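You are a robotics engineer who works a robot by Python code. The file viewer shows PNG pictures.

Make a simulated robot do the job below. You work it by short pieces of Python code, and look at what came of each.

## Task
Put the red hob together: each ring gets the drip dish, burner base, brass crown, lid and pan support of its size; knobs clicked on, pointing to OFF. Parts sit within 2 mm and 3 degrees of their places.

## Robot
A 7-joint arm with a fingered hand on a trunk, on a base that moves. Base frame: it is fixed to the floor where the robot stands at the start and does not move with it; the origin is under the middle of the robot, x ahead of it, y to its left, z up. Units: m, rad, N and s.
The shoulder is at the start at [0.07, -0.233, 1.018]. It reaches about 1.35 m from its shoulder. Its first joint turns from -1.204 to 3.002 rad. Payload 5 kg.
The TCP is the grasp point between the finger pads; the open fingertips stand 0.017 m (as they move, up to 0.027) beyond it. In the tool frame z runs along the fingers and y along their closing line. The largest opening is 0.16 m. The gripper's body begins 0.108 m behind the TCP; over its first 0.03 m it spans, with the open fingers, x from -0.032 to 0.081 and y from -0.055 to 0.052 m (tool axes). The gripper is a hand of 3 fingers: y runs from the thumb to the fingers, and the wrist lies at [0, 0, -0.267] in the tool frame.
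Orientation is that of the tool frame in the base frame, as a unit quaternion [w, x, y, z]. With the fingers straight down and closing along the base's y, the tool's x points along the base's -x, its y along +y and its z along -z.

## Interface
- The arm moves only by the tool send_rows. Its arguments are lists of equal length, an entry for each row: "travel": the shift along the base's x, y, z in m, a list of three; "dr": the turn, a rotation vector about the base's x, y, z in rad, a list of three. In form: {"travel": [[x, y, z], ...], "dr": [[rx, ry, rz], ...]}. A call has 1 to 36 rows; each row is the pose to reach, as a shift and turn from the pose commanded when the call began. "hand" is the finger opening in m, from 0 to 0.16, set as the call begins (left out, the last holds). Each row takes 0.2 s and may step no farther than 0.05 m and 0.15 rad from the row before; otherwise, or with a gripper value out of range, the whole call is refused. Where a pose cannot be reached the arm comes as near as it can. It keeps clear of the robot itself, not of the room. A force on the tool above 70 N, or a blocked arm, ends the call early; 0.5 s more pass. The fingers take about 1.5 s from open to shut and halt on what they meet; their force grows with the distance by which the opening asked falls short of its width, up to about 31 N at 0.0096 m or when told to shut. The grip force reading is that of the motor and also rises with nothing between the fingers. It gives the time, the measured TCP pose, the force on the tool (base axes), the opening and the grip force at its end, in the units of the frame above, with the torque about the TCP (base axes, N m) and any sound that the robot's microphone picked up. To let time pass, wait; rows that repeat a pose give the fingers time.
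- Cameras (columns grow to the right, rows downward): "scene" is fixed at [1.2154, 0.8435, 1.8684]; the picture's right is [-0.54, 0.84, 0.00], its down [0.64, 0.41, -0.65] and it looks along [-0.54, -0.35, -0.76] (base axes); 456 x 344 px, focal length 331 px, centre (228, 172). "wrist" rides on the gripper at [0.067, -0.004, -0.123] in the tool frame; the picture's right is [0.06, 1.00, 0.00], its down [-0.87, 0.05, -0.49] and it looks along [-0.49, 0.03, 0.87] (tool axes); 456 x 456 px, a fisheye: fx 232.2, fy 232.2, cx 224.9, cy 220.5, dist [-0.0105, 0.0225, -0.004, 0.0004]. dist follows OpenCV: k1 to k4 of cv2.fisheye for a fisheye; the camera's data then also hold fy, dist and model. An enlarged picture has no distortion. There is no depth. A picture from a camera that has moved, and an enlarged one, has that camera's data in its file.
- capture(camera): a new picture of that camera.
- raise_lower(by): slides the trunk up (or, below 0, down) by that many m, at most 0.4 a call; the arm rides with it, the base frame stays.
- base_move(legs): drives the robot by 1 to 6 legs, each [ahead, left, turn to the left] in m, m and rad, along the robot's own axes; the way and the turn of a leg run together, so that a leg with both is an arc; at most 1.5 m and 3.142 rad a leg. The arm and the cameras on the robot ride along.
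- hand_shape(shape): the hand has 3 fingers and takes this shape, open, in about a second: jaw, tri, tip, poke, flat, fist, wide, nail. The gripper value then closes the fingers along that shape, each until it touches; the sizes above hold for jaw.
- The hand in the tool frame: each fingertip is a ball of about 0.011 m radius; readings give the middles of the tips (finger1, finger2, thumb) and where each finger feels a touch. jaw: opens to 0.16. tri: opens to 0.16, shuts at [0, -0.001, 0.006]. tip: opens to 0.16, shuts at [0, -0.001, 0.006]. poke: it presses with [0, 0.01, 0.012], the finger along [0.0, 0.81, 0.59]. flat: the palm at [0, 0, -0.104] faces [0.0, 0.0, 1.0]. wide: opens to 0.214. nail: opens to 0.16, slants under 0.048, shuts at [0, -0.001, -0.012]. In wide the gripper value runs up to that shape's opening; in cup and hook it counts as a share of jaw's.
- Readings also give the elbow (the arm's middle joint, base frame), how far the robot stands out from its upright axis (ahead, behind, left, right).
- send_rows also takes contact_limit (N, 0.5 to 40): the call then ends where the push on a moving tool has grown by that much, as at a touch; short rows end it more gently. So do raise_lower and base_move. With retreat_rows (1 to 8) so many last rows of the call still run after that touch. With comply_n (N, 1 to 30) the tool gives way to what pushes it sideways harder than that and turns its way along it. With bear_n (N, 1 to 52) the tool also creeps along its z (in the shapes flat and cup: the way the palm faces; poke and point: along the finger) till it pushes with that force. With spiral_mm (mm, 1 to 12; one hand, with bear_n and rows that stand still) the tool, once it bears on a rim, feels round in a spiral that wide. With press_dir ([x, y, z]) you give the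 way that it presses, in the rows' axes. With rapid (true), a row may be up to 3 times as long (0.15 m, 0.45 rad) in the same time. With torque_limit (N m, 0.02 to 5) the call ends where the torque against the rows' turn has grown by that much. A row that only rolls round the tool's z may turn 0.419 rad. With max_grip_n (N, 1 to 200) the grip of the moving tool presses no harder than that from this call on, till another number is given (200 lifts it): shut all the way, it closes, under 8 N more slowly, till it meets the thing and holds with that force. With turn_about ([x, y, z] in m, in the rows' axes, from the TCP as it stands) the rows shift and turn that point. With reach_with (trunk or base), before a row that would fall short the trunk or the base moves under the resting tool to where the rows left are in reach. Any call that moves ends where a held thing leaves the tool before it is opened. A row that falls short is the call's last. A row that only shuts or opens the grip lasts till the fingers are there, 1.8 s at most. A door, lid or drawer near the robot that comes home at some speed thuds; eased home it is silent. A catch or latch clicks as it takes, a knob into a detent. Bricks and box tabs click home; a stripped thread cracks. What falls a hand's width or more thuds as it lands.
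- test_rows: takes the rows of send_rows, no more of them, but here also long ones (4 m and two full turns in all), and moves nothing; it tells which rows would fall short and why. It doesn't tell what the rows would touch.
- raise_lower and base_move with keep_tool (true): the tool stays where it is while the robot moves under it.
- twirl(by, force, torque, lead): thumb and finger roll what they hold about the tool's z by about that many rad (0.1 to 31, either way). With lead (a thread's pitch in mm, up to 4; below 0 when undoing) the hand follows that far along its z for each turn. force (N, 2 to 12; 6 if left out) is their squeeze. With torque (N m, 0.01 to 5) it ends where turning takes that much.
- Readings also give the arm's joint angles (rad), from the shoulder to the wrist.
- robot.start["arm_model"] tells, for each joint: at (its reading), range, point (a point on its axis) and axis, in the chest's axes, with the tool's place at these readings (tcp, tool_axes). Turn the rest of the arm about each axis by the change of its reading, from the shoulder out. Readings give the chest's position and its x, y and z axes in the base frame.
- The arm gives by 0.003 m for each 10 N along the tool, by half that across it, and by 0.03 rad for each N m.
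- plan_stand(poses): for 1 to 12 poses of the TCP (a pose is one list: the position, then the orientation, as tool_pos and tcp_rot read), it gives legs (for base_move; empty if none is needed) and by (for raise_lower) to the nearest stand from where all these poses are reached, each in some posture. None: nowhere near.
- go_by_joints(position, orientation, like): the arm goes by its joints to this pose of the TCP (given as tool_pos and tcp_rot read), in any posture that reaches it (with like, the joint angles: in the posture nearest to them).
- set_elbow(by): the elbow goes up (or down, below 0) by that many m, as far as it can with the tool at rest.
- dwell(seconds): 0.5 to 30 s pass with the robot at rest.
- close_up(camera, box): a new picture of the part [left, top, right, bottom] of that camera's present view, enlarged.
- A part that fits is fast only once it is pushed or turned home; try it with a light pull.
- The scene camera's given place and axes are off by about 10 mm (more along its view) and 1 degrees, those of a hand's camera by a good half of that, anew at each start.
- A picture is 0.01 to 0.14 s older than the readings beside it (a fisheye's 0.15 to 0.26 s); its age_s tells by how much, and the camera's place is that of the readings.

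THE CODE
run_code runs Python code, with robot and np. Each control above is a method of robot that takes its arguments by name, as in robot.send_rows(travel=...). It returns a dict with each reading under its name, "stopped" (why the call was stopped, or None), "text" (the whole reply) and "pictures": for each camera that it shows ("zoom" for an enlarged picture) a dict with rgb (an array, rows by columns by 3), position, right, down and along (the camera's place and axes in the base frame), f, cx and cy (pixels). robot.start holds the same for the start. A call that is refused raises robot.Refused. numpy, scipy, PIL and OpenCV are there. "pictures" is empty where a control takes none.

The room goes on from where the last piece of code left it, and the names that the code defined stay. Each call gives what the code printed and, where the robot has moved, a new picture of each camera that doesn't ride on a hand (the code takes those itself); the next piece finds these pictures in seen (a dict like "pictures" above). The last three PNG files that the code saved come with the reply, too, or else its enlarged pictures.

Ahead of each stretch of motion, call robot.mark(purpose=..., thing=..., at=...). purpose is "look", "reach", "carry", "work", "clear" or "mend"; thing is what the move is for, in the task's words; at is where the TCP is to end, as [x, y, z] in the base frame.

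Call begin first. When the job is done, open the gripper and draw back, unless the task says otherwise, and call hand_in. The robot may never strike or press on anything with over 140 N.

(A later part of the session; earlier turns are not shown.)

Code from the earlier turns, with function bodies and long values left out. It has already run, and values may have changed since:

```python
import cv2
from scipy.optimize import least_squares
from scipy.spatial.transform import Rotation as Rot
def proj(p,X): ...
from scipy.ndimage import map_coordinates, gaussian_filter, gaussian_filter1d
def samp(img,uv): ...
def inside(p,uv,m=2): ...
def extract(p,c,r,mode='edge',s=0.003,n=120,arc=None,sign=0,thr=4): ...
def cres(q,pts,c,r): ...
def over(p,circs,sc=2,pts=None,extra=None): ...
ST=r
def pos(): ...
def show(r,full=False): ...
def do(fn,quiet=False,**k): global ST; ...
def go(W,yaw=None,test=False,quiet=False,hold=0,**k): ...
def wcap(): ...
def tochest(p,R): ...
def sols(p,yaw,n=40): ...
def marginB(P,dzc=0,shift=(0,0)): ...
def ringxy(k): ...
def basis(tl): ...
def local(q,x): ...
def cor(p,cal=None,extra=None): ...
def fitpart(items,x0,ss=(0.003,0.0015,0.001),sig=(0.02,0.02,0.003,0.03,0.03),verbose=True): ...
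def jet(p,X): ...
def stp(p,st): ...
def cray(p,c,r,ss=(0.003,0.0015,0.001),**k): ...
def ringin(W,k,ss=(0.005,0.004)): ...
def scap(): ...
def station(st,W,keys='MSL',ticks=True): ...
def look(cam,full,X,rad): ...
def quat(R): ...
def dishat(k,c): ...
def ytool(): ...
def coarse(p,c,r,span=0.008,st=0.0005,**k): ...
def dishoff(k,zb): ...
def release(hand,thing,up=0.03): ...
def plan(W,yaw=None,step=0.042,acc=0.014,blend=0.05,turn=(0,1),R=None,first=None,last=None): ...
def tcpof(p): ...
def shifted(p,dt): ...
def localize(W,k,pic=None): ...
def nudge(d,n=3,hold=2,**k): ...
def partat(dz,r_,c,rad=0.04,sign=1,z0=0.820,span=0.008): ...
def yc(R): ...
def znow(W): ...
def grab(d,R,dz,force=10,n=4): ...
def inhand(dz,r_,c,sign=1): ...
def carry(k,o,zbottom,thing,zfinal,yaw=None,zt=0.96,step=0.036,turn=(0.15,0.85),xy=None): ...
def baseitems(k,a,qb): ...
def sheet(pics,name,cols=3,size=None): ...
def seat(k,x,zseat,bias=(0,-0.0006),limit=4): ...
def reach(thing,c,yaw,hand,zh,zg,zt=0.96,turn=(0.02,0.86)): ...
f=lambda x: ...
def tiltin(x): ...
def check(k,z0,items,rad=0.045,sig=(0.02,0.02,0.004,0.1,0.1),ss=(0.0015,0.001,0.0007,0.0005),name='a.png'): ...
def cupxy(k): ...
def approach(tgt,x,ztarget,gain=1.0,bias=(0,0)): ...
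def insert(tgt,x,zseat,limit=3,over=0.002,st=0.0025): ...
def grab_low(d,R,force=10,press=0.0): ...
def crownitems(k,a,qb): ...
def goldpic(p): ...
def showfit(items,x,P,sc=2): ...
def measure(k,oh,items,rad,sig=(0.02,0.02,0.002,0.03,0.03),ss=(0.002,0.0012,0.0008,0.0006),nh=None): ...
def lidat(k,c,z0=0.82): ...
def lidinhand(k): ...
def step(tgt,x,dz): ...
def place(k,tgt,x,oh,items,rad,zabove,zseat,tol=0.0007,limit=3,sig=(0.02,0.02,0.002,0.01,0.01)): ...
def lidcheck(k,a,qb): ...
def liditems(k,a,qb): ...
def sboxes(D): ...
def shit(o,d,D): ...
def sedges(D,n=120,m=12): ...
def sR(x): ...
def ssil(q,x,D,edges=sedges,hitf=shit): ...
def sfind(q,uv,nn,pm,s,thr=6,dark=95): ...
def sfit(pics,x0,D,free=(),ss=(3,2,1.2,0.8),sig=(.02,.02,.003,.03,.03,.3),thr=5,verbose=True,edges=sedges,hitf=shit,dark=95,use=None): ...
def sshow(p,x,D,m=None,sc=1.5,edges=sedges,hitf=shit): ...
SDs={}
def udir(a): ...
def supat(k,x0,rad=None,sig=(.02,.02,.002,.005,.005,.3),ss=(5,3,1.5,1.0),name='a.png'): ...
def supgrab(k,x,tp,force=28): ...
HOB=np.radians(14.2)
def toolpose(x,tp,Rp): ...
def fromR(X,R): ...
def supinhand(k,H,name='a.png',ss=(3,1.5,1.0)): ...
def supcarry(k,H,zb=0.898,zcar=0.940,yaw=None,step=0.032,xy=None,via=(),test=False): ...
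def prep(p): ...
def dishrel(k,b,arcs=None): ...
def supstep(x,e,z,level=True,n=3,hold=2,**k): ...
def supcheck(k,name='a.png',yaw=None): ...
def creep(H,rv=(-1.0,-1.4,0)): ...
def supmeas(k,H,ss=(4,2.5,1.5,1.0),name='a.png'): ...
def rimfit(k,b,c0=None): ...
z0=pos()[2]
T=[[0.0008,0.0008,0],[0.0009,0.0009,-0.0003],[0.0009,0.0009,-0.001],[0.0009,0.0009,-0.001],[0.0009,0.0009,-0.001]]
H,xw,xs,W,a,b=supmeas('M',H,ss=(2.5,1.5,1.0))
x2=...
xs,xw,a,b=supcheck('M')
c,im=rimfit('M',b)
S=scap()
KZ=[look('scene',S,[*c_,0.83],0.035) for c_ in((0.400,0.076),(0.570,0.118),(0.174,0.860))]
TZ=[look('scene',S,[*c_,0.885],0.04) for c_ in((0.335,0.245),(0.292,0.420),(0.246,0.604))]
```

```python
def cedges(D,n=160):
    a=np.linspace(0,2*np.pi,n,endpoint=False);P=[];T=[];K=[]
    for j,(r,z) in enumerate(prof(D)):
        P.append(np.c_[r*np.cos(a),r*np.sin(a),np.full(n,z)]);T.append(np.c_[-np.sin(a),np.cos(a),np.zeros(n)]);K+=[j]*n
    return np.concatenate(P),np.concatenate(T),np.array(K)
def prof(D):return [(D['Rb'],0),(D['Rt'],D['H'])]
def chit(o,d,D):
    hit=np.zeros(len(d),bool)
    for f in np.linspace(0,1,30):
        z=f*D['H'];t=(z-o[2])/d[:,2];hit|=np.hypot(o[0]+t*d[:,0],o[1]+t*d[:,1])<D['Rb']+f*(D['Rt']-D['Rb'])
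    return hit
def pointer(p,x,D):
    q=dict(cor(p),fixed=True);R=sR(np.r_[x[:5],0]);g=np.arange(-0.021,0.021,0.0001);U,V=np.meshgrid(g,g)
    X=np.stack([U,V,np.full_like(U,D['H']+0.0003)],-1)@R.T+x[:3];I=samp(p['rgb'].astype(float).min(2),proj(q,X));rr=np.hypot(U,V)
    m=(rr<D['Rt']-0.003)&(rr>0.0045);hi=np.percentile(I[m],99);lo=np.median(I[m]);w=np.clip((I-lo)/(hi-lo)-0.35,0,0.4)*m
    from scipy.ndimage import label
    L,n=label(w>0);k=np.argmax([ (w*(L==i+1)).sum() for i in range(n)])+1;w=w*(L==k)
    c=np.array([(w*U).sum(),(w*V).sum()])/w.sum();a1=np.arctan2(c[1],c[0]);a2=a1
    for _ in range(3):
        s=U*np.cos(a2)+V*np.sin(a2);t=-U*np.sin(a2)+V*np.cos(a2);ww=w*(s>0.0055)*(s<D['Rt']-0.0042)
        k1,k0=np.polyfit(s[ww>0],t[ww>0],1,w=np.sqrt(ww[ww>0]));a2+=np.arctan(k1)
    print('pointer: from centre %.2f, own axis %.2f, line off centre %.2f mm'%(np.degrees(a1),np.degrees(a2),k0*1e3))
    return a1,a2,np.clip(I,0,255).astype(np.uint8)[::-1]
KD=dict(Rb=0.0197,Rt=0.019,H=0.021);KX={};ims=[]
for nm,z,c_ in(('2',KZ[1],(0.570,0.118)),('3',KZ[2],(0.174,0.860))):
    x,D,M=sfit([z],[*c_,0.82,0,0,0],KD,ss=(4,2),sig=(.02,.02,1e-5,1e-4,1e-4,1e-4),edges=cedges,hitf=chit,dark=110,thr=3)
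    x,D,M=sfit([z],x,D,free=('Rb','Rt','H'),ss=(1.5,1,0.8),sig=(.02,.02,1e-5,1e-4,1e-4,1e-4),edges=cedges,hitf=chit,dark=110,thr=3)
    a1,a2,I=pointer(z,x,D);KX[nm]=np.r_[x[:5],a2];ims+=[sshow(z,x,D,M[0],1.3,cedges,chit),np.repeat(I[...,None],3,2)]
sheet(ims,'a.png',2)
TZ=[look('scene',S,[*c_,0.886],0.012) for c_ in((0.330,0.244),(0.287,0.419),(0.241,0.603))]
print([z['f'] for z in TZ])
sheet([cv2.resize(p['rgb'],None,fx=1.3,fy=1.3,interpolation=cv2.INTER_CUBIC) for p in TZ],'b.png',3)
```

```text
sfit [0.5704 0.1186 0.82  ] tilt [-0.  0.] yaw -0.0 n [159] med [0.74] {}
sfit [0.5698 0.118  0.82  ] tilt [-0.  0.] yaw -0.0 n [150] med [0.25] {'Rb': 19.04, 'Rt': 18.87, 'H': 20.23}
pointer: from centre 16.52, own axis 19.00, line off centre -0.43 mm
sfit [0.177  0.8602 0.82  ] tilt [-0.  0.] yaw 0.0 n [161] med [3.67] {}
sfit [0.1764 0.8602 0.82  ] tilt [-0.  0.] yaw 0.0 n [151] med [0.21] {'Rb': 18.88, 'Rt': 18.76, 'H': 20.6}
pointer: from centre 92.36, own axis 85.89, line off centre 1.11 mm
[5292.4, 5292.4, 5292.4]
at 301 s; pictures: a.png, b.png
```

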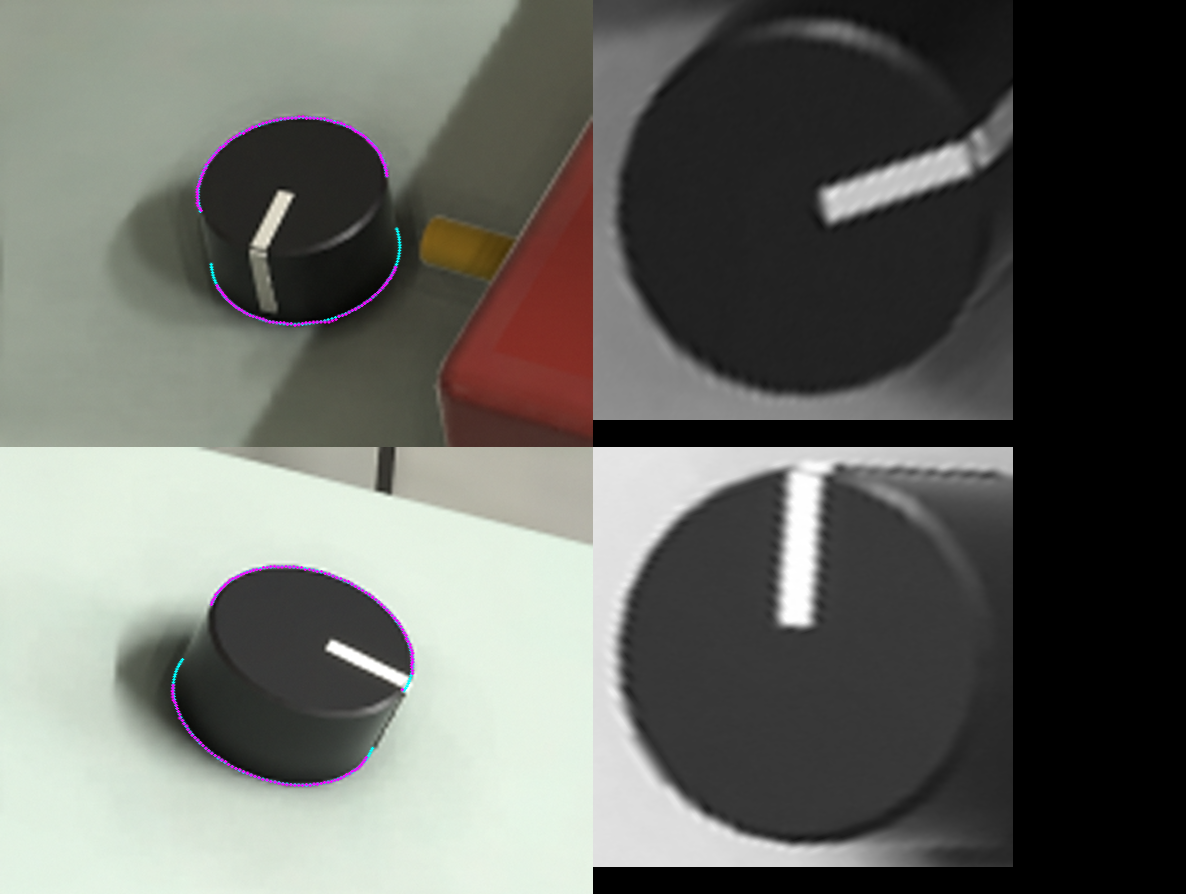

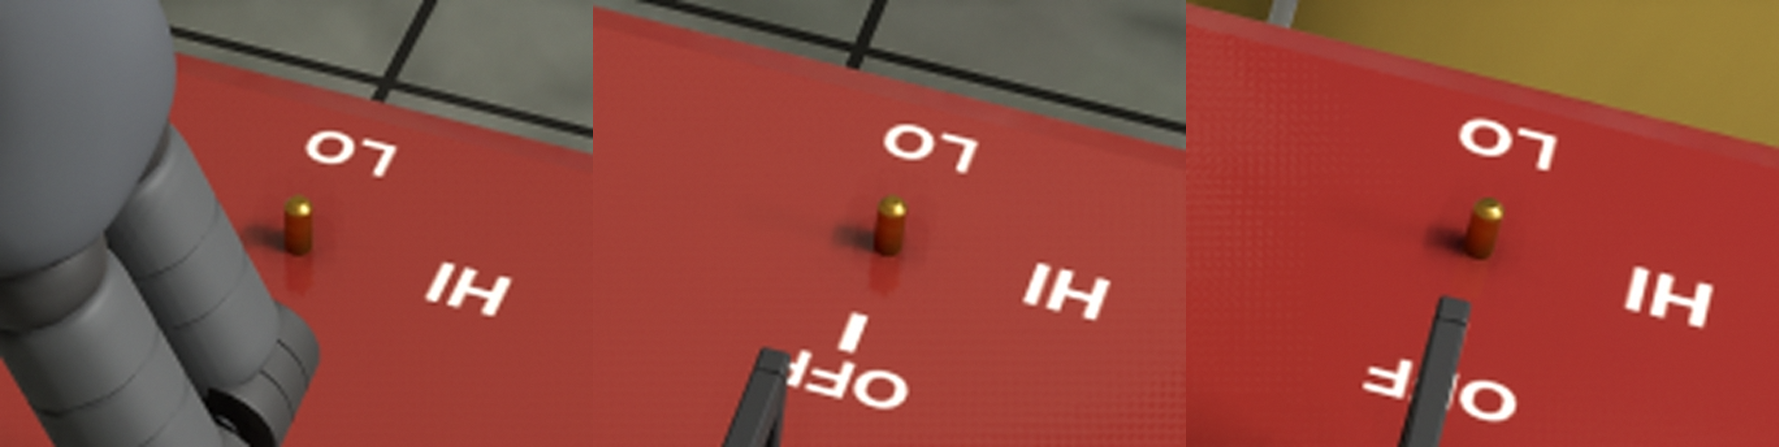

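```python
from scipy.ndimage import label as nlabel
def tedges(D,n=48):
    a=np.linspace(0,2*np.pi,n,endpoint=False);P=[];T=[];K=[]
    for j,(r,z) in enumerate([(D['r'],0),(D['r'],D['h1']),(D['rt'],D['h2'])]):
        P.append(np.c_[r*np.cos(a),r*np.sin(a),np.full(n,z)]);T.append(np.c_[-np.sin(a),np.cos(a),np.zeros(n)]);K+=[j]*n
    for s in(1,-1):
        aa=VA[0]+s*np.pi/2;z=np.linspace(0.1,0.95,14)*D['h1'];P.append(np.c_[np.full(14,D['r']*np.cos(aa)),np.full(14,D['r']*np.sin(aa)),z]);T.append(np.tile([0,0,1.],(14,1)));K+=[3]*14
    return np.concatenate(P),np.concatenate(T),np.array(K)
def thit(o,d,D):
    hit=np.zeros(len(d),bool)
    for z in np.linspace(0,D['h2'],80):
        t=(z-o[2])/d[:,2];hit|=np.hypot(o[0]+t*d[:,0],o[1]+t*d[:,1])<np.interp(z,[0,D['h1'],D['h2']],[D['r'],D['r'],D['rt']])
    return hit
VA=[0];STEM={};ims=[]
for k,z,c_ in zip('MSL',TZ,((0.330,0.244),(0.287,0.419),(0.241,0.603))):
    q=dict(cor(z),fixed=True);I=z['rgb'].astype(float);q['_g']=gaussian_filter(I[...,2]-1.0*np.clip(I[...,1]-75,0,None),1.0)
    VA[0]=np.arctan2(*(q['position'][:2]-c_)[::-1]);D=dict(r=0.003,h1=0.011,h2=0.013,rt=0.001)
    x,D,M=sfit([q],[*c_,0.8795,0,0,0],D,ss=(2.5,1.5),sig=(.02,.02,1e-5,1e-4,1e-4,1e-4),edges=tedges,hitf=thit,dark=110,thr=2)
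    x,D,M=sfit([q],x,D,free=('r','h1'),ss=(1.2,0.8),sig=(.02,.02,1e-5,1e-4,1e-4,1e-4),edges=tedges,hitf=thit,dark=110,thr=2)
    STEM[k]=x[:2];u=udir(HOB);v=udir(HOB+np.pi/2)
    print(k,'stem - ring (along,across) mm',np.round([(x[:2]-ringxy(k))@u*1e3,(x[:2]-ringxy(k))@v*1e3],2),'dir',np.degrees(np.arctan2(*(ringxy(k)-x[:2])[::-1])).round(2))
    im=sshow(z,x,D,M[0],5,tedges,thit);cc=(proj(q,np.r_[x[:2],0.886])*5).astype(int);ims.append(im[cc[1]-200:cc[1]+200,cc[0]-200:cc[0]+200])
def printmap(p,c,z=0.8795,res=0.0002,half=0.056,yaw=None):
    yaw=HOB if yaw is None else yaw;g=np.arange(-half,half,res)+res/2;U,V=np.meshgrid(g,g)
    X=np.stack([c[0]+U*np.cos(yaw)-V*np.sin(yaw),c[1]+U*np.sin(yaw)+V*np.cos(yaw),np.full_like(U,z)],-1);uv=proj(dict(cor(p),fixed=True),X)
    I=np.stack([samp(p['rgb'][...,i].astype(float),uv) for i in range(3)],-1);I[~inside(p,uv)]=0;return I,U,V
def blobs(I,U,V,amin=6):
    g=I.min(2);bg=cv2.medianBlur(g.astype(np.uint8),41).astype(float);d=g-bg;L,n=nlabel((d>0.5*np.percentile(d,99.5))&(g>120));out=[];res=abs(U[0,1]-U[0,0])
    for i in range(n):
        m=L==i+1;A=m.sum()*res**2*1e6
        if A>amin:out.append([U[m].mean(),V[m].mean(),A,np.ptp(U[m]),np.ptp(V[m])])
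    return np.array(out)
for k,z in zip('MSL',TZ):
    I,U,V=printmap(z,STEM[k]);B=blobs(I,U,V);print(k);print((B*[1e3,1e3,1,1e3,1e3]).round(2));ims.append(np.ascontiguousarray(I.astype(np.uint8)[::-1]))
sheet(ims,'a.png',3)
d_=ringxy('L')-ringxy('M');print('ring line',np.degrees(np.arctan2(d_[1],d_[0]))-90);d_=STEM['L']-STEM['M'];print('stem line',np.degrees(np.arctan2(d_[1],d_[0]))-90)
```

```text
sfit [0.3296 0.2444 0.8795] tilt [-0.  0.] yaw 0.0 n [100] med [0.48] {}
sfit [0.3296 0.2444 0.8795] tilt [-0. -0.] yaw -0.0 n [98] med [0.24] {'r': 2.83, 'h1': 10.78}
M stem - ring (along,across) mm [-152.86    1.13] dir 13.78
sfit [0.2866 0.4192 0.8795] tilt [-0. -0.] yaw -0.0 n [99] med [0.39] {}
sfit [0.2866 0.4192 0.8795] tilt [-0. -0.] yaw -0.0 n [100] med [0.32] {'r': 2.88, 'h1': 10.61}
S stem - ring (along,across) mm [-152.85    0.98] dir 13.83
sfit [0.2415 0.6037 0.8795] tilt [0. 0.] yaw 0.0 n [84] med [0.7] {}
sfit [0.2416 0.6037 0.8795] tilt [-0. -0.] yaw 0.0 n [101] med [0.43] {'r': 2.82, 'h1': 10.97}
L stem - ring (along,across) mm [-152.6    0.9] dir 13.86
M
[[-30.84  -3.81  52.16  10.     9.8 ]
 [-32.13   7.22  30.32   9.8    7.2 ]
 [  0.38  31.24  28.    11.8    2.6 ]
 [  0.45  36.45  26.36  11.8    3.8 ]
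 [  0.51  43.73  32.72  12.     3.8 ]]
S
[[ 39.39  -7.62  21.84  10.     3.2 ]
 [-30.73  -3.72  50.24   9.8    9.6 ]
 [ 43.47  -0.72  13.68   3.4    7.2 ]
 [ 37.82   0.05  15.08   5.6    7.  ]
 [ 26.1   -0.06  33.88  10.8    3.2 ]
 [-31.91   7.42  29.64  10.     7.2 ]
 [ 39.54   9.77  49.32  10.     9.4 ]
 [  0.53  31.09  26.4   11.6    2.6 ]
 [  0.54  36.3   24.68  11.6    3.4 ]
 [  0.6   43.51  29.88  11.8    3.6 ]]
L
[[ 40.2   -9.4   37.2   10.2    7.4 ]
 [-30.87  -3.92  51.08   9.6    9.6 ]
 [-32.08   7.18  30.6    9.8    7.2 ]
 [ 39.34   9.22  53.68  10.    10.2 ]
 [  0.38  31.17  27.8   11.8    2.6 ]
 [  0.32  36.36  25.04  11.8    3.4 ]
 [  0.43  43.64  31.76  11.8    3.6 ]]
ring line 13.808805849489275
stem line 13.768526906694575
at 301 s; pictures: a.png
```

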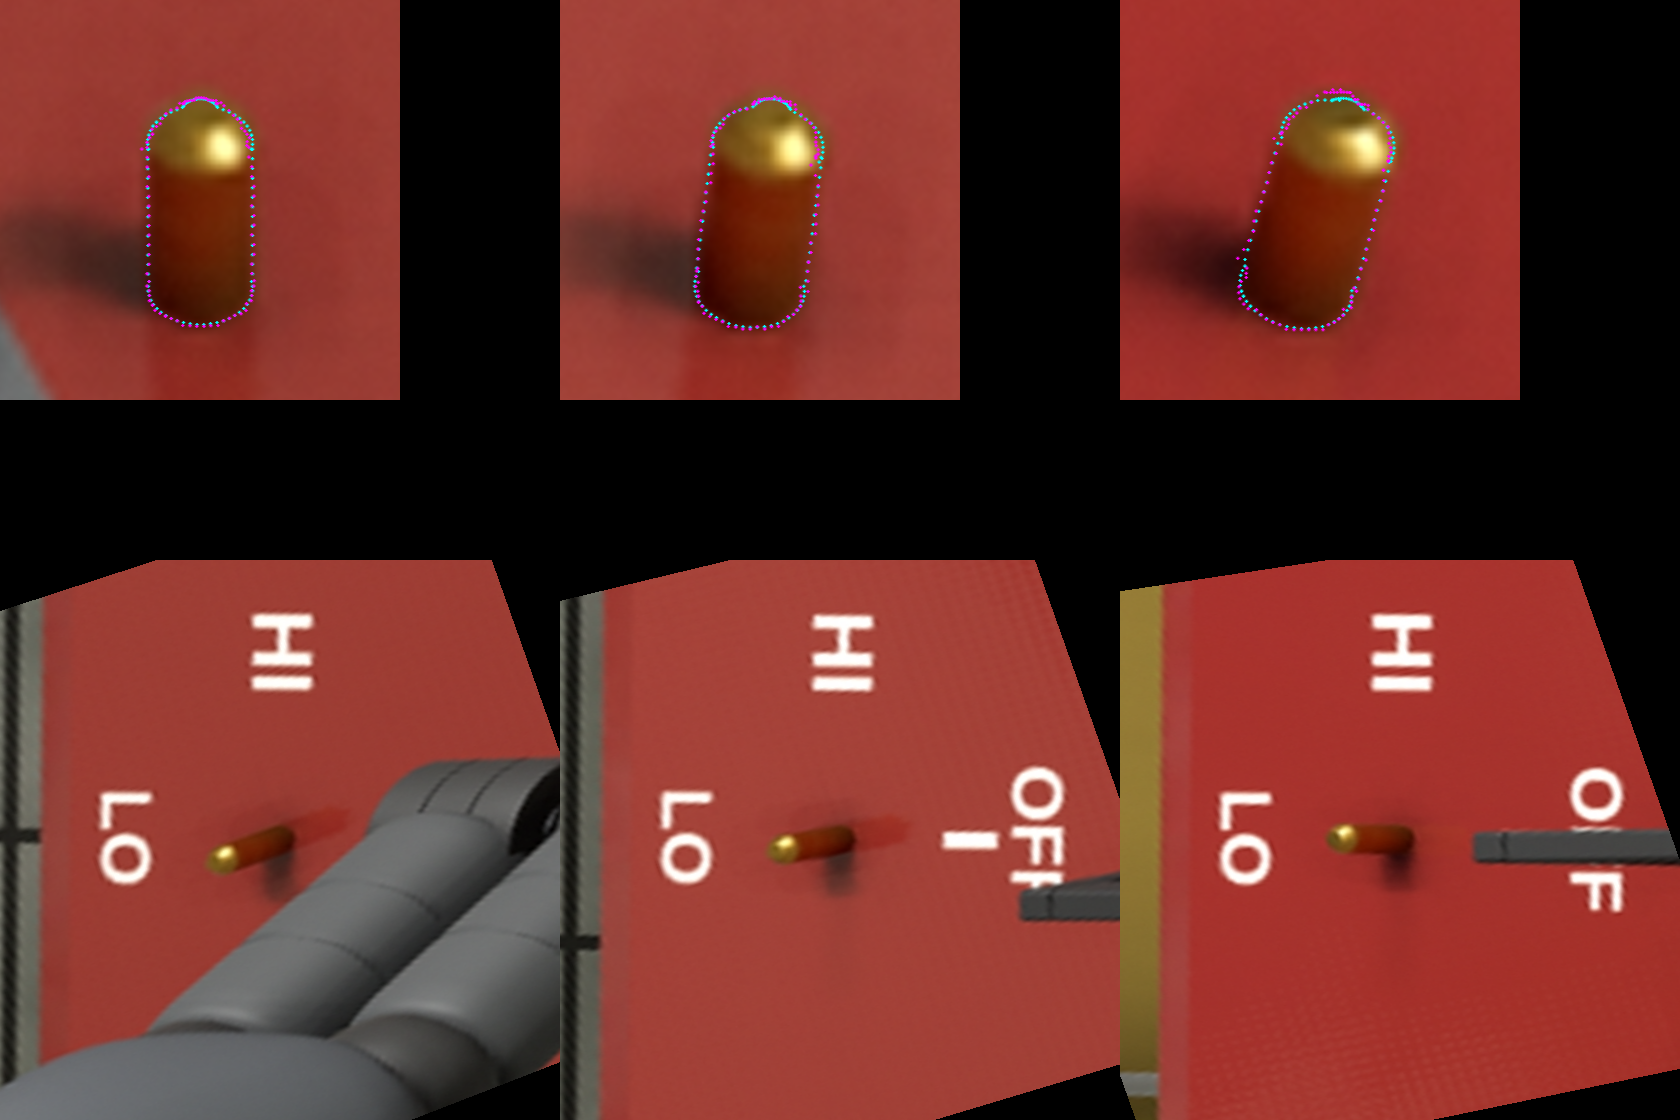

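```python
OFF=np.radians(13.8)
W=wcap();q=dict(cor(W),fixed=True);tp,Rp=tcpof(W)
def toolplane(W,x=0.0145,res=0.0004):
    q=dict(cor(W),fixed=True);tp,Rp=tcpof(W);ys=np.arange(-0.12,0.12,res);zs_=np.arange(-0.1,0.04,res);Y,Z=np.meshgrid(ys,zs_)
    X=np.stack([np.full_like(Y,x),Y,Z],-1)@Rp.T+tp;uv=proj(q,X).astype(np.float32);im=cv2.remap(np.ascontiguousarray(W['rgb']),uv[...,0],uv[...,1],cv2.INTER_CUBIC)
    im=np.clip(im.astype(float)**0.7*5.3,0,255).astype(np.uint8)
    for y in np.arange(-0.1,0.101,0.02):u=int((y+0.12)/res);im[::4,u]=(0,255,0);cv2.putText(im,'%d'%round(y*1e3),(u-12,12),0,0.4,(255,255,0))
    for z in np.arange(-0.08,0.021,0.02):v=int((z+0.1)/res);im[v,::4]=(0,255,0);cv2.putText(im,'%d'%round(z*1e3),(0,v),0,0.4,(255,255,0))
    return im
sheet([cv2.resize(toolplane(W,x),None,fx=1.5,fy=1.5) for x in(0.0145,0.028)],'a.png',2)
a1,a2,I=pointer(KZ[0],np.r_[0.400,0.076,0.82,0,0,0],dict(Rt=0.019,H=0.021))
S=scap();z=look('scene',S,[0.50,0.12,0.85],0.13)
ims=[]
for zz in(0.8795,0.85,0.84):
    I,U,V=printmap(z,(0.485,0.097),z=zz,res=0.0005,half=0.15,yaw=OFF);im=np.ascontiguousarray(I.astype(np.uint8)[::-1])
    for t in np.arange(-0.14,0.141,0.02):
        u=int((t+0.15)/0.0005);im[::5,u]=(0,255,0);im[599-u,::5]=(0,255,0);cv2.putText(im,'%d'%round(t*1e3),(u-10,10),0,0.35,(0,0,255));cv2.putText(im,'%d'%round(t*1e3),(0,599-u),0,0.35,(0,0,255))
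    ims.append(im)
sheet(ims,'b.png',3)
for c_ in((0.400,0.076),KX['2'][:2]):print(((np.array(c_)-(0.485,0.097))@udir(OFF)*1e3).round(1),((np.array(c_)-(0.485,0.097))@udir(OFF+np.pi/2)*1e3).round(1))
```

```text
pointer: from centre -45.89, own axis -47.52, line off centre 0.31 mm
-87.6 -0.1
87.3 0.2
at 301 s; pictures: a.png, b.png
```

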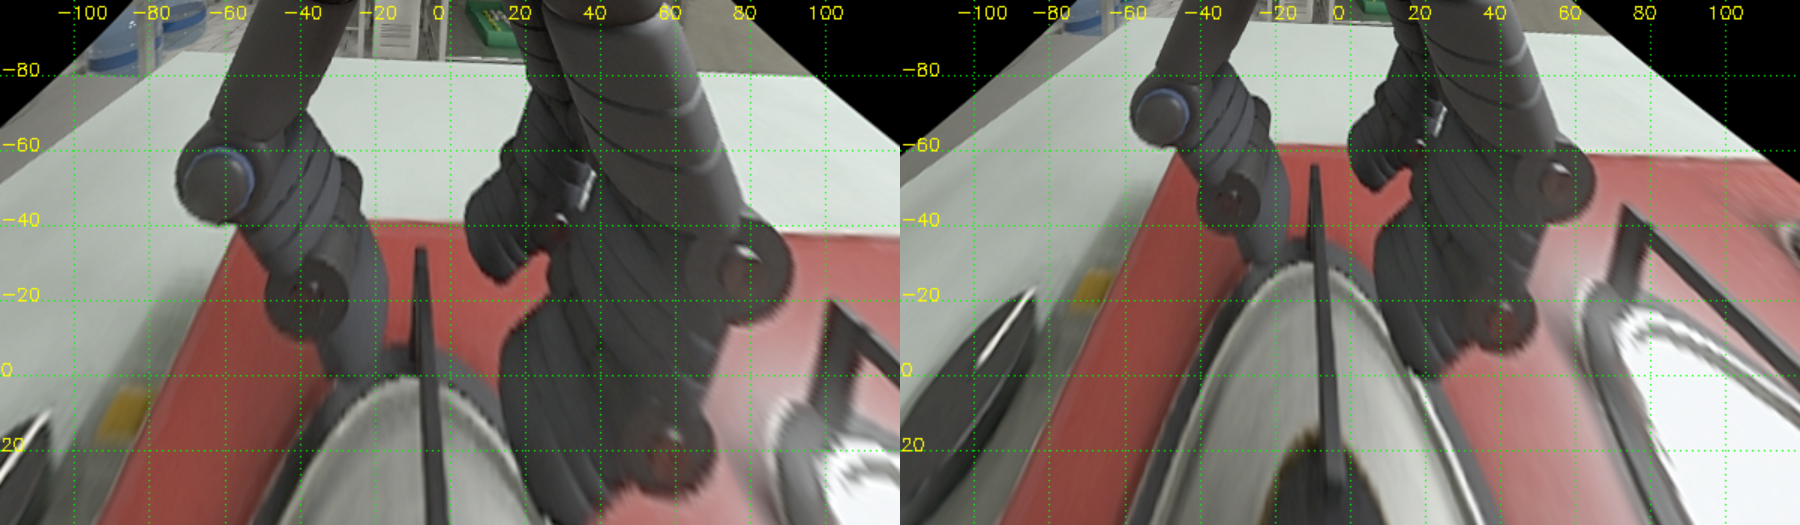

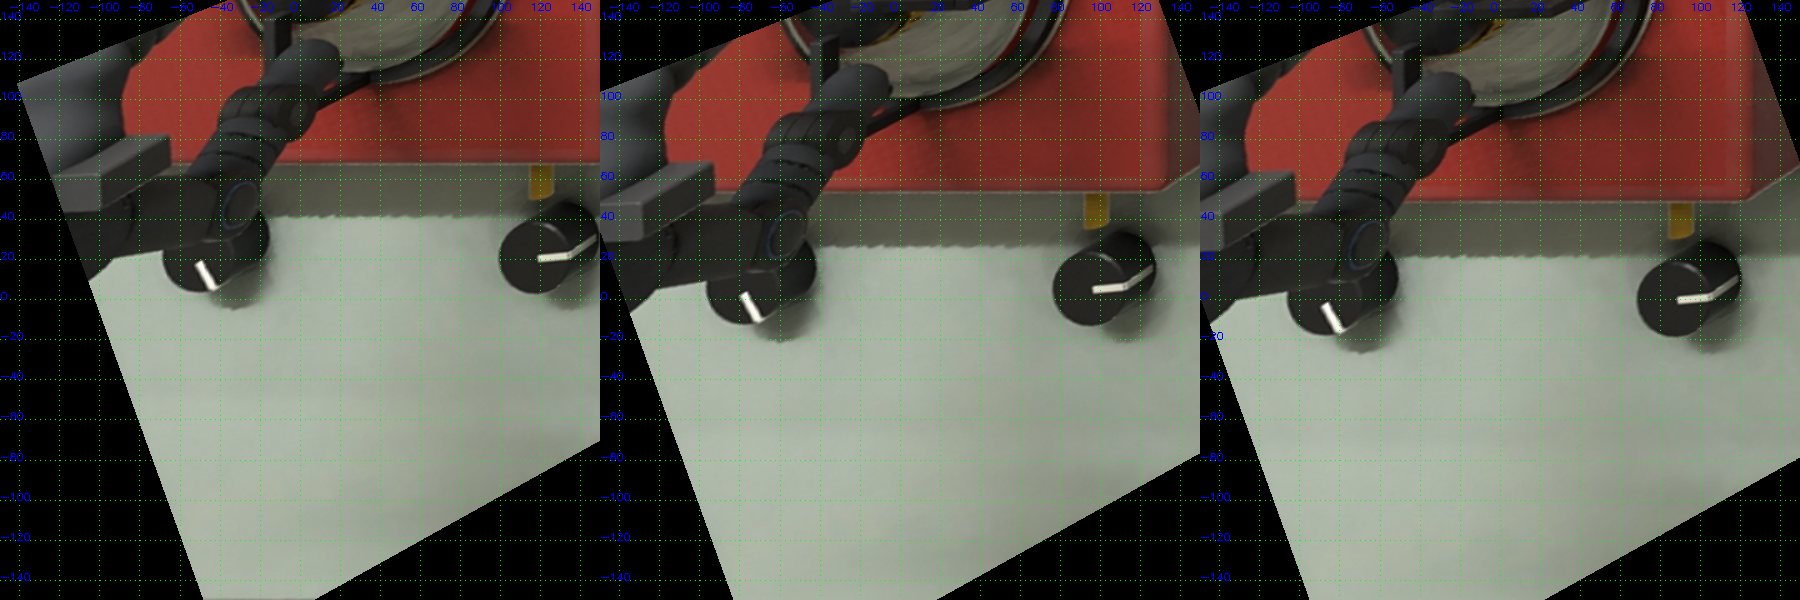

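```python
KD=dict(Rb=0.01895,Rt=0.0188,H=0.0202)
def kpointer(p,x,hp=0.0212):
    return pointer(p,x,dict(Rt=0.019,H=hp-0.0003))
def kgray(p):
    q=dict(cor(p),fixed=True);I=p['rgb'].astype(float);q['_g']=gaussian_filter(I.max(2),0.8);return q
def knobat(c,z0=0.82,ss=(4,2.5,1.2,0.8),sig=(.02,.02,.0005,1e-3,1e-3,1e-4),name='a.png'):
    W=wcap();p=look('wrist',W,[*c,z0+0.012],0.032);tp,Rp=tcpof(p)
    x,D,M=sfit([kgray(p)],[*c,z0,0,0,0],KD,ss=ss,sig=sig,edges=cedges,hitf=chit,dark=110,thr=2.5)
    a1,a2,I=kpointer(p,x);sheet([sshow(p,x,KD,M[0],1.3,cedges,chit),cv2.resize(np.repeat(I[...,None],3,2),None,fx=1.3,fy=1.3),W['rgb']],name,3)
    x[5]=(a1+a2)/2;print('offset from tcp',((x[:3]-tp)*1e3).round(1));return x,tp,Rp
for z,nm in((KZ[1],'2'),(KZ[2],'3')):kpointer(z,KX[nm])
c=KX['2'][:2];Y2=-74
go([[*pos()[:2],0.978],[*c,0.978],[*c,0.8415]],yaw=Y2,blend=[0.02,0.04],test=True)
r=reach('knob',c,Y2,0.056,0.866,0.8415,zt=0.976,turn=(0.02,0.7))
x,tp,Rp=knobat(c)
```

```text
pointer: from centre 18.29, own axis 19.07, line off centre -0.13 mm
pointer: from centre 90.56, own axis 85.85, line off centre 0.82 mm
12 every row is in reach
fingertips at the last pose, as now bent (base frame): [[0.591, 0.14, 0.836], [0.6, 0.112, 0.836], [0.545, 0.111, 0.838]]
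t: 304.7; tool_pos: [0.5702, 0.1183, 0.8672]; force: [-0.6, 0.9, -0.1]; torque: [0.03, 0.01, 0.0]; gripper_width: 0.0571; finger_force: 0.0; fingertips: [[0.0152, 0.0385, 0.0061], [-0.0149, 0.0372, 0.0059], [0.0003, -0.04, 0.0053]]; joint angles: [1.56, 1.314, -2.094, 1.384, -1.044, 0.082, 1.861]; joints allow a turn about the tool's z of: [1.222, -4.887] | yaw -73.74 lean [ 0.4 -2.8]
sfit [0.5678 0.1183 0.8201] tilt [-0.   -0.01] yaw 0.0 n [153] med [1.01] {}
pointer: from centre 14.14, own axis 18.91, line off centre -0.83 mm
offset from tcp [ -3.5   2.1 -46. ]
at 305 s; pictures: scene, a.png
```

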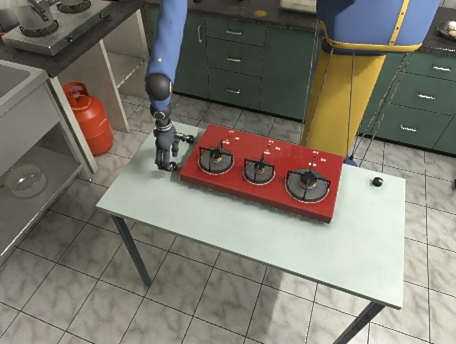

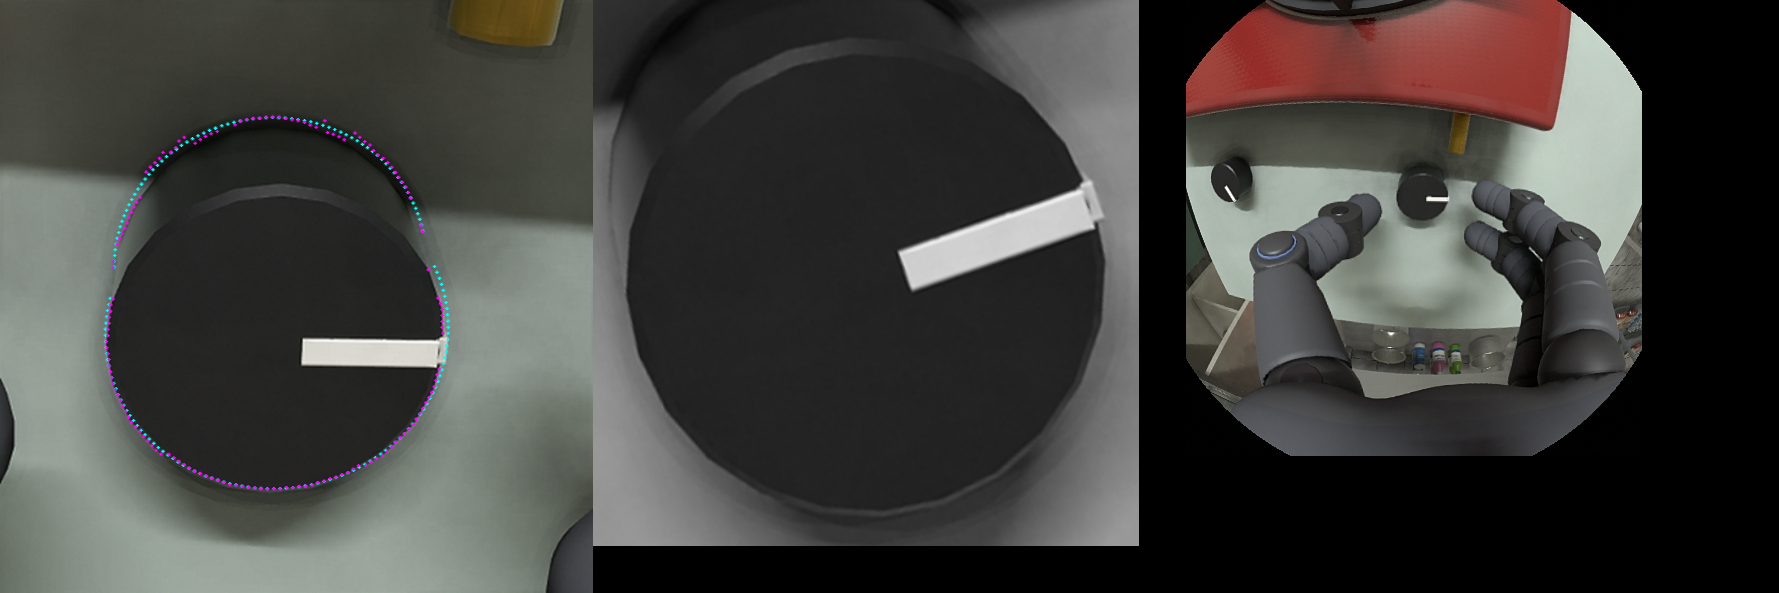

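```python
def kpointer(p,x,hp=0.0222):
    return pointer(p,x,dict(Rt=0.019,H=hp-0.0003))
KD=dict(Rb=0.0188,Rt=0.0187,H=0.0204)
def knobgrab(x,tp,zg=0.8415,force=28):
    d=x[:2]-tp[:2]-yc(0.019)*ytool();dz=zg-(pos()[2]+tp[2])/2
    n=4;f=np.arange(1,n+1)/n;fz=0.4*f+0.6*f*f*(3-2*f);fx=np.minimum(1,f*2.5)
    do('send_rows',quiet=True,travel=np.c_[fx*d[0],fx*d[1],fz*dz].round(5).tolist(),dr=[[0,0,0]]*n)
    print('at',pos(),ST['force'],ST.get('touch'))
    return do('send_rows',travel=[[0,0,0]]*3,dr=[[0,0,0]]*3,hand=0.015,max_grip_n=force)
r=knobgrab(x,tp)
def knobat(c,z0=0.82,ss=(4,2.5,1.2,0.8),sig=(.02,.02,.0005,1e-3,1e-3,1e-4),name='a.png',thr=2.5):
    W=wcap();p=look('wrist',W,[*c,z0+0.012],0.032);tp,Rp=tcpof(p)
    x,D,M=sfit([kgray(p)],[*c,z0,0,0,0],KD,ss=ss,sig=sig,edges=cedges,hitf=chit,dark=110,thr=thr)
    a1,a2,I=kpointer(p,x);sheet([sshow(p,x,KD,M[0],1.3,cedges,chit),cv2.resize(np.repeat(I[...,None],3,2),None,fx=1.3,fy=1.3),W['rgb']],name,3)
    x[5]=np.radians(np.degrees(a2));print('offset from tcp',((x[:3]-tp)*1e3).round(1));return x,tp,Rp
x,tp,Rp=knobat(x[:2],ss=(2.5,1.5,0.8))
HK=toolpose(x,tp,Rp);print('in hand',(HK[0]*1e3).round(1))
```

```text
at [0.5673 0.1204 0.842 ] [0.6, -0.1, -0.3] None
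t: 307.3; tool_pos: [0.5674, 0.1204, 0.8416]; force: [0.3, 0.0, 0.3]; mean force: [0.0, 0.17, 0.27]; torque: [0.03, -0.01, -0.01]; gripper_width: 0.0277; finger_force: 28.0; fingertips: [[0.0148, 0.0215, 0.0061], [-0.0149, 0.026, 0.0062], [0.0, -0.0241, 0.0035]]; touch: [[0.011, 0.0166, 0.007], [-0.0106, 0.0201, 0.0061], [-0.0026, -0.0161, 0.0038]]; joint angles: [1.555, 1.295, -2.15, 1.379, -0.984, 0.093, 1.88]; joints allow a turn about the tool's z of: [1.222, -4.887] | yaw -73.74 lean [ 0.4 -2.8]
sfit [0.5689 0.1194 0.8235] tilt [-0.  0.] yaw 0.0 n [127] med [1.26] {}
pointer: from centre 17.90, own axis 20.53, line off centre -0.46 mm
offset from tcp [  0.6   0.4 -18.1]
in hand [ 0.3  0.6 18.1]
at 307 s; pictures: scene, a.png
```

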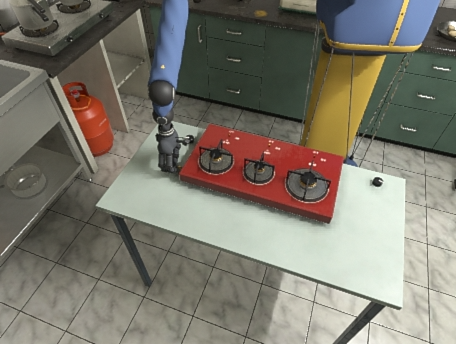

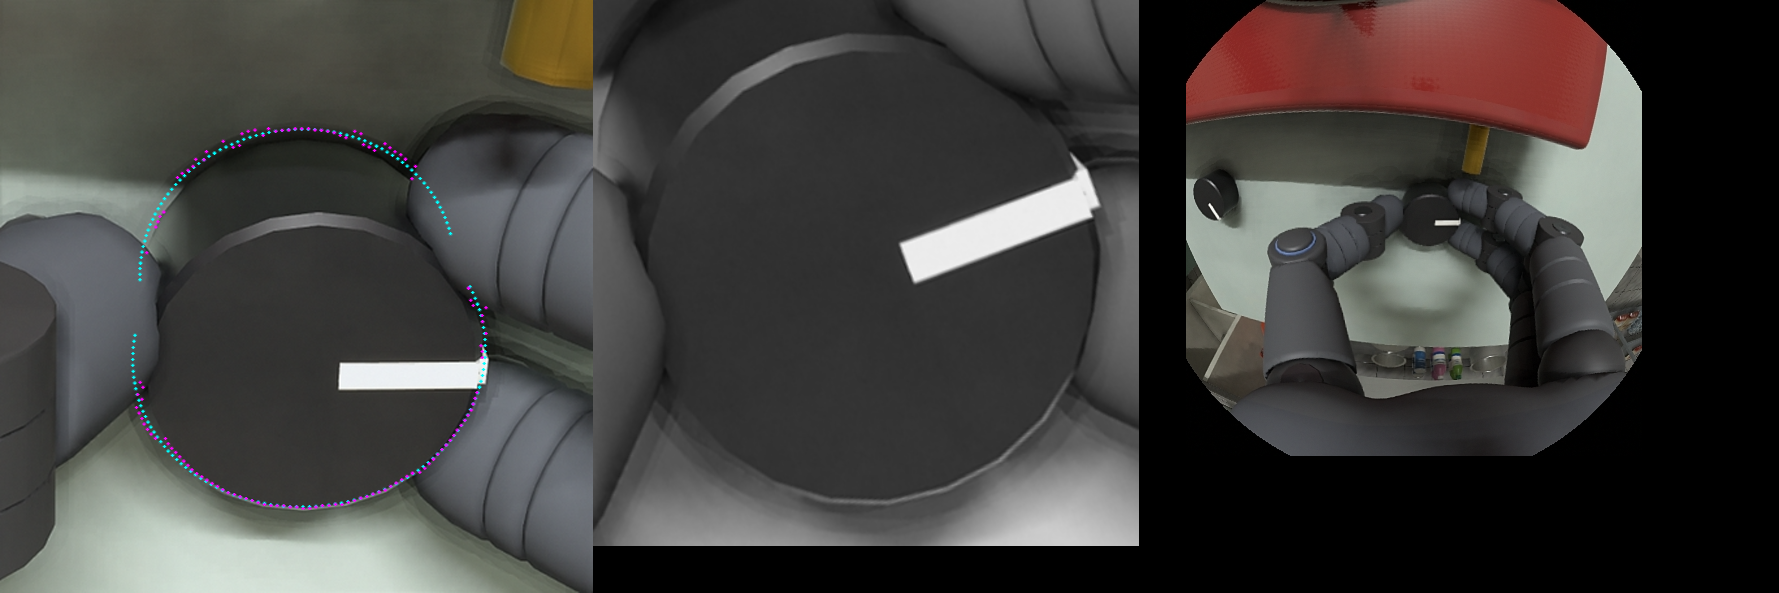

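```python
W=wcap();p=look('wrist',W,[*x[:2],0.835],0.027);tp,Rp=tcpof(p);q=dict(cor(p),fixed=True)
def kitems_face(q):return [(q,0.0220,0.0175,dict(arc=('near',42),sign=1,thr=1.5)),(q,0.0220,0.0175,dict(arc=('far',50),sign=1,thr=1.5))]
x0=np.r_[tp+Rp@np.array([-0.0022,0.0015,0.0216]),0,0]
for zf in(0.0210,0.0220):
    pts=np.r_[extract(q,x0[:3]+[0,0,zf],0.0175,s=0.001,arc=('near',40),sign=1,thr=1.5,n=240),extract(q,x0[:3]+[0,0,zf],0.0175,s=0.0012,arc=('far',50),sign=1,thr=1.5,n=240)]
    so=least_squares(lambda v:cres(q,pts,[v[0],v[1],0.82+zf],v[2]),[*x0[:2],0.0175],loss='cauchy',f_scale=0.5,x_scale=1e-3)
    print(zf,so.x.round(5),np.median(np.abs(so.fun)).round(2),len(pts),(Rp.T@(np.r_[so.x[:2],0.82]-tp)*1e3).round(1))
    pointer(p,np.r_[so.x[:2],0.82,0,0,0],dict(Rt=0.019,H=zf))
im=np.clip(p['rgb'].astype(float)**0.6*10,0,255).astype(np.uint8)
sheet([over(dict(p,rgb=im),[([*so.x[:2],0.82+zf],so.x[2]),([*so.x[:2],0.82],0.0188)],1.9,pts),cv2.resize(im,None,fx=1.9,fy=1.9,interpolation=cv2.INTER_CUBIC)],'a.png',2)
```

```text
0.021 [0.57063 0.11669 0.01786] 0.56 112 [-2.8  1.5 21.7]
pointer: from centre 20.88, own axis 20.61, line off centre 0.05 mm
0.022 [0.57012 0.11714 0.01768] 0.48 110 [-2.2  1.2 21.7]
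pointer: from centre 20.83, own axis 20.61, line off centre 0.04 mm
at 307 s; pictures: a.png
```

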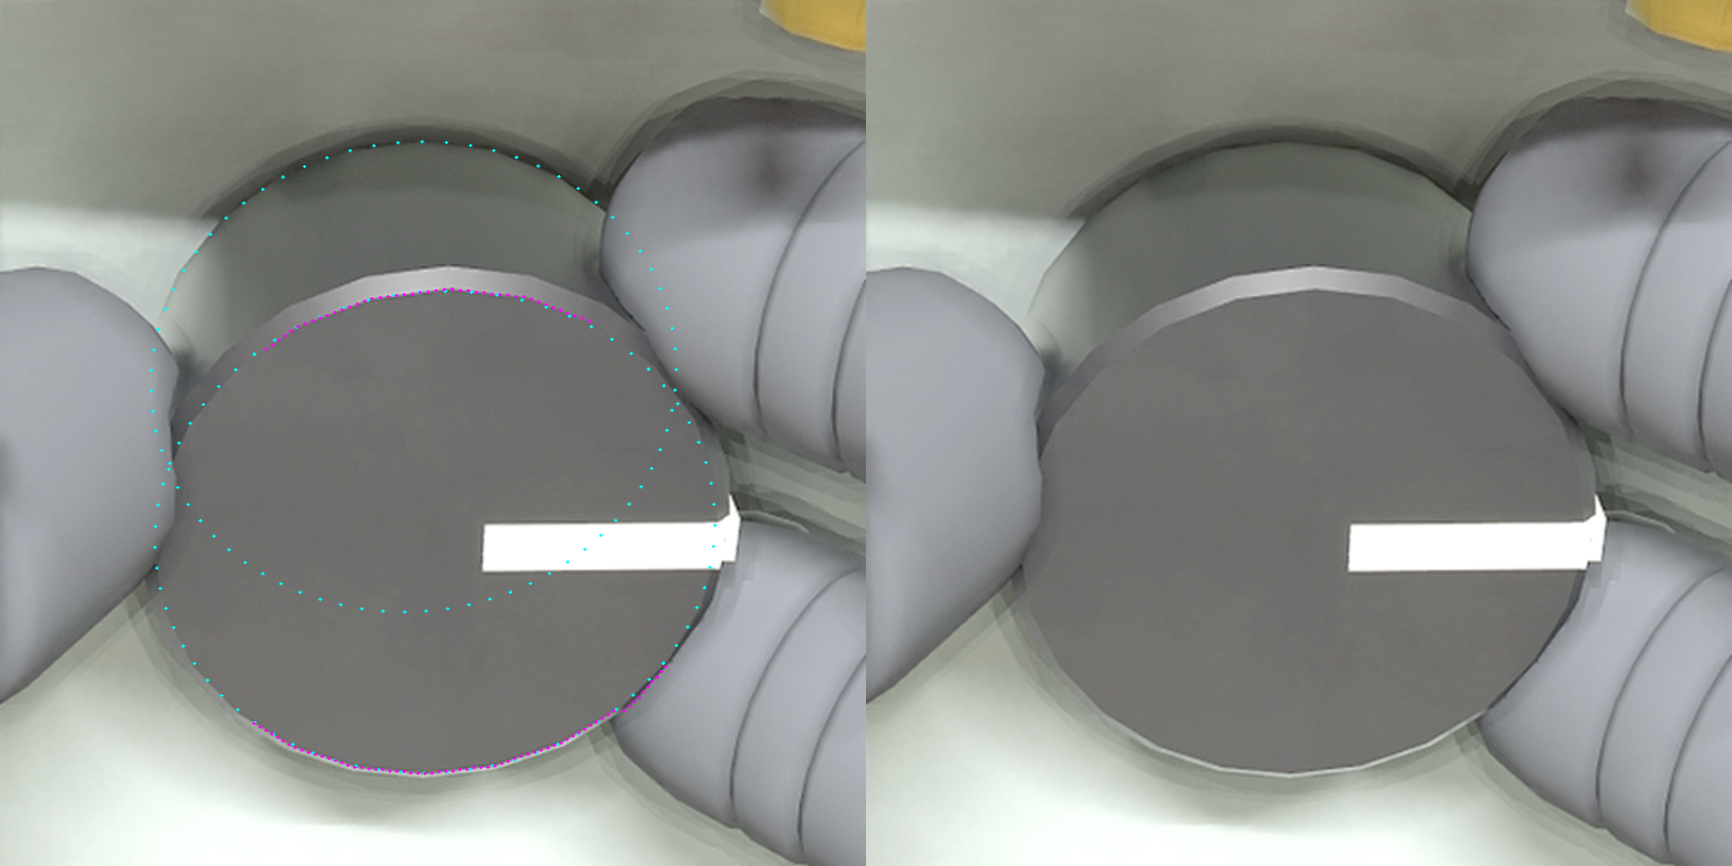

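```python
def kface(q,x0,ss=(0.0015,0.001,0.0008)):
    c=np.array(x0[:3],float)
    for s in ss:
        pts=np.r_[extract(q,c+[0,0,0.022],0.0177,s=s*0.8,arc=('near',40),sign=1,thr=1.5,n=240),extract(q,c+[0,0,0.022],0.0177,s=s,arc=('far',48),sign=1,thr=1.5,n=240)]
        so=least_squares(lambda v:cres(q,pts,[v[0],v[1],c[2]+0.022],0.0177),c[:2],loss='cauchy',f_scale=0.5,x_scale=1e-3);c[:2]=so.x
    return c,pts,np.median(np.abs(so.fun))
xk=np.r_[0.57012,0.11714,0.82,0,0,np.radians(20.65)];HK=toolpose(xk,tp,Rp);print(HK[0])
def knobcarry(k,H,zb=0.8978,zt=0.972,step=0.036,test=False,turn=(0.15,0.8)):
    Rt=Rot.from_euler('z',OFF).as_matrix()@H[1].T;o=Rt@H[0];p=pos();t=STEM[k]-o[:2]
    if not test:robot.mark(purpose='carry',thing='knob',at=[*t,0.8805-o[2]])
    return go([[p[0],p[1],zt],[*t,zt],[*t,zb-o[2]]],R=Rt,blend=[0.04,0.03],first=0.006,last=0.004,step=step,acc=0.009,turn=turn,hold=2,test=test)
knobcarry('M',HK,test=True)
r=knobcarry('M',HK)
W=wcap();S=scap();tp,Rp=tcpof(W);x0=fromR(tp+Rp@HK[0],Rp@HK[1]);print(x0)
b=look('wrist',W,np.r_[STEM['M'],0.89],0.052);a=look('scene',S,np.r_[STEM['M'],0.895],0.04)
sheet([sshow(b,x0,KD,None,1.9,cedges,chit),sshow(a,x0,KD,None,1.9,cedges,chit)],'a.png',2)
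```

```text
[-0.00219242  0.00115223  0.02165514]
18 every row is in reach
fingertips at the last pose, as now bent (base frame): [[0.346, 0.265, 0.913], [0.355, 0.236, 0.913], [0.303, 0.243, 0.915]]
t: 311.0; tool_pos: [0.3266, 0.2461, 0.9199]; force: [-1.0, 0.3, -0.3]; mean force: [0.16, 0.19, -0.26]; torque: [0.01, -0.01, -0.01]; gripper_width: 0.0272; finger_force: 28.1; fingertips: [[0.0151, 0.0215, 0.0061], [-0.0149, 0.026, 0.0062], [0.0, -0.0241, 0.0035]]; touch: [[0.011, 0.0159, 0.0077], [-0.0104, 0.0207, 0.0066], [-0.0016, -0.0155, 0.0037]]; joint angles: [1.566, 1.518, -2.011, 2.108, -1.187, -0.23, 2.431]; joints allow a turn about the tool's z of: [0.524, -5.411] | yaw -80.51 lean [ 0.5 -5.6]
[0.32768375 0.2428108  0.89801197 0.0006589  0.00173938 0.23867149]
at 311 s; pictures: scene, a.png
```

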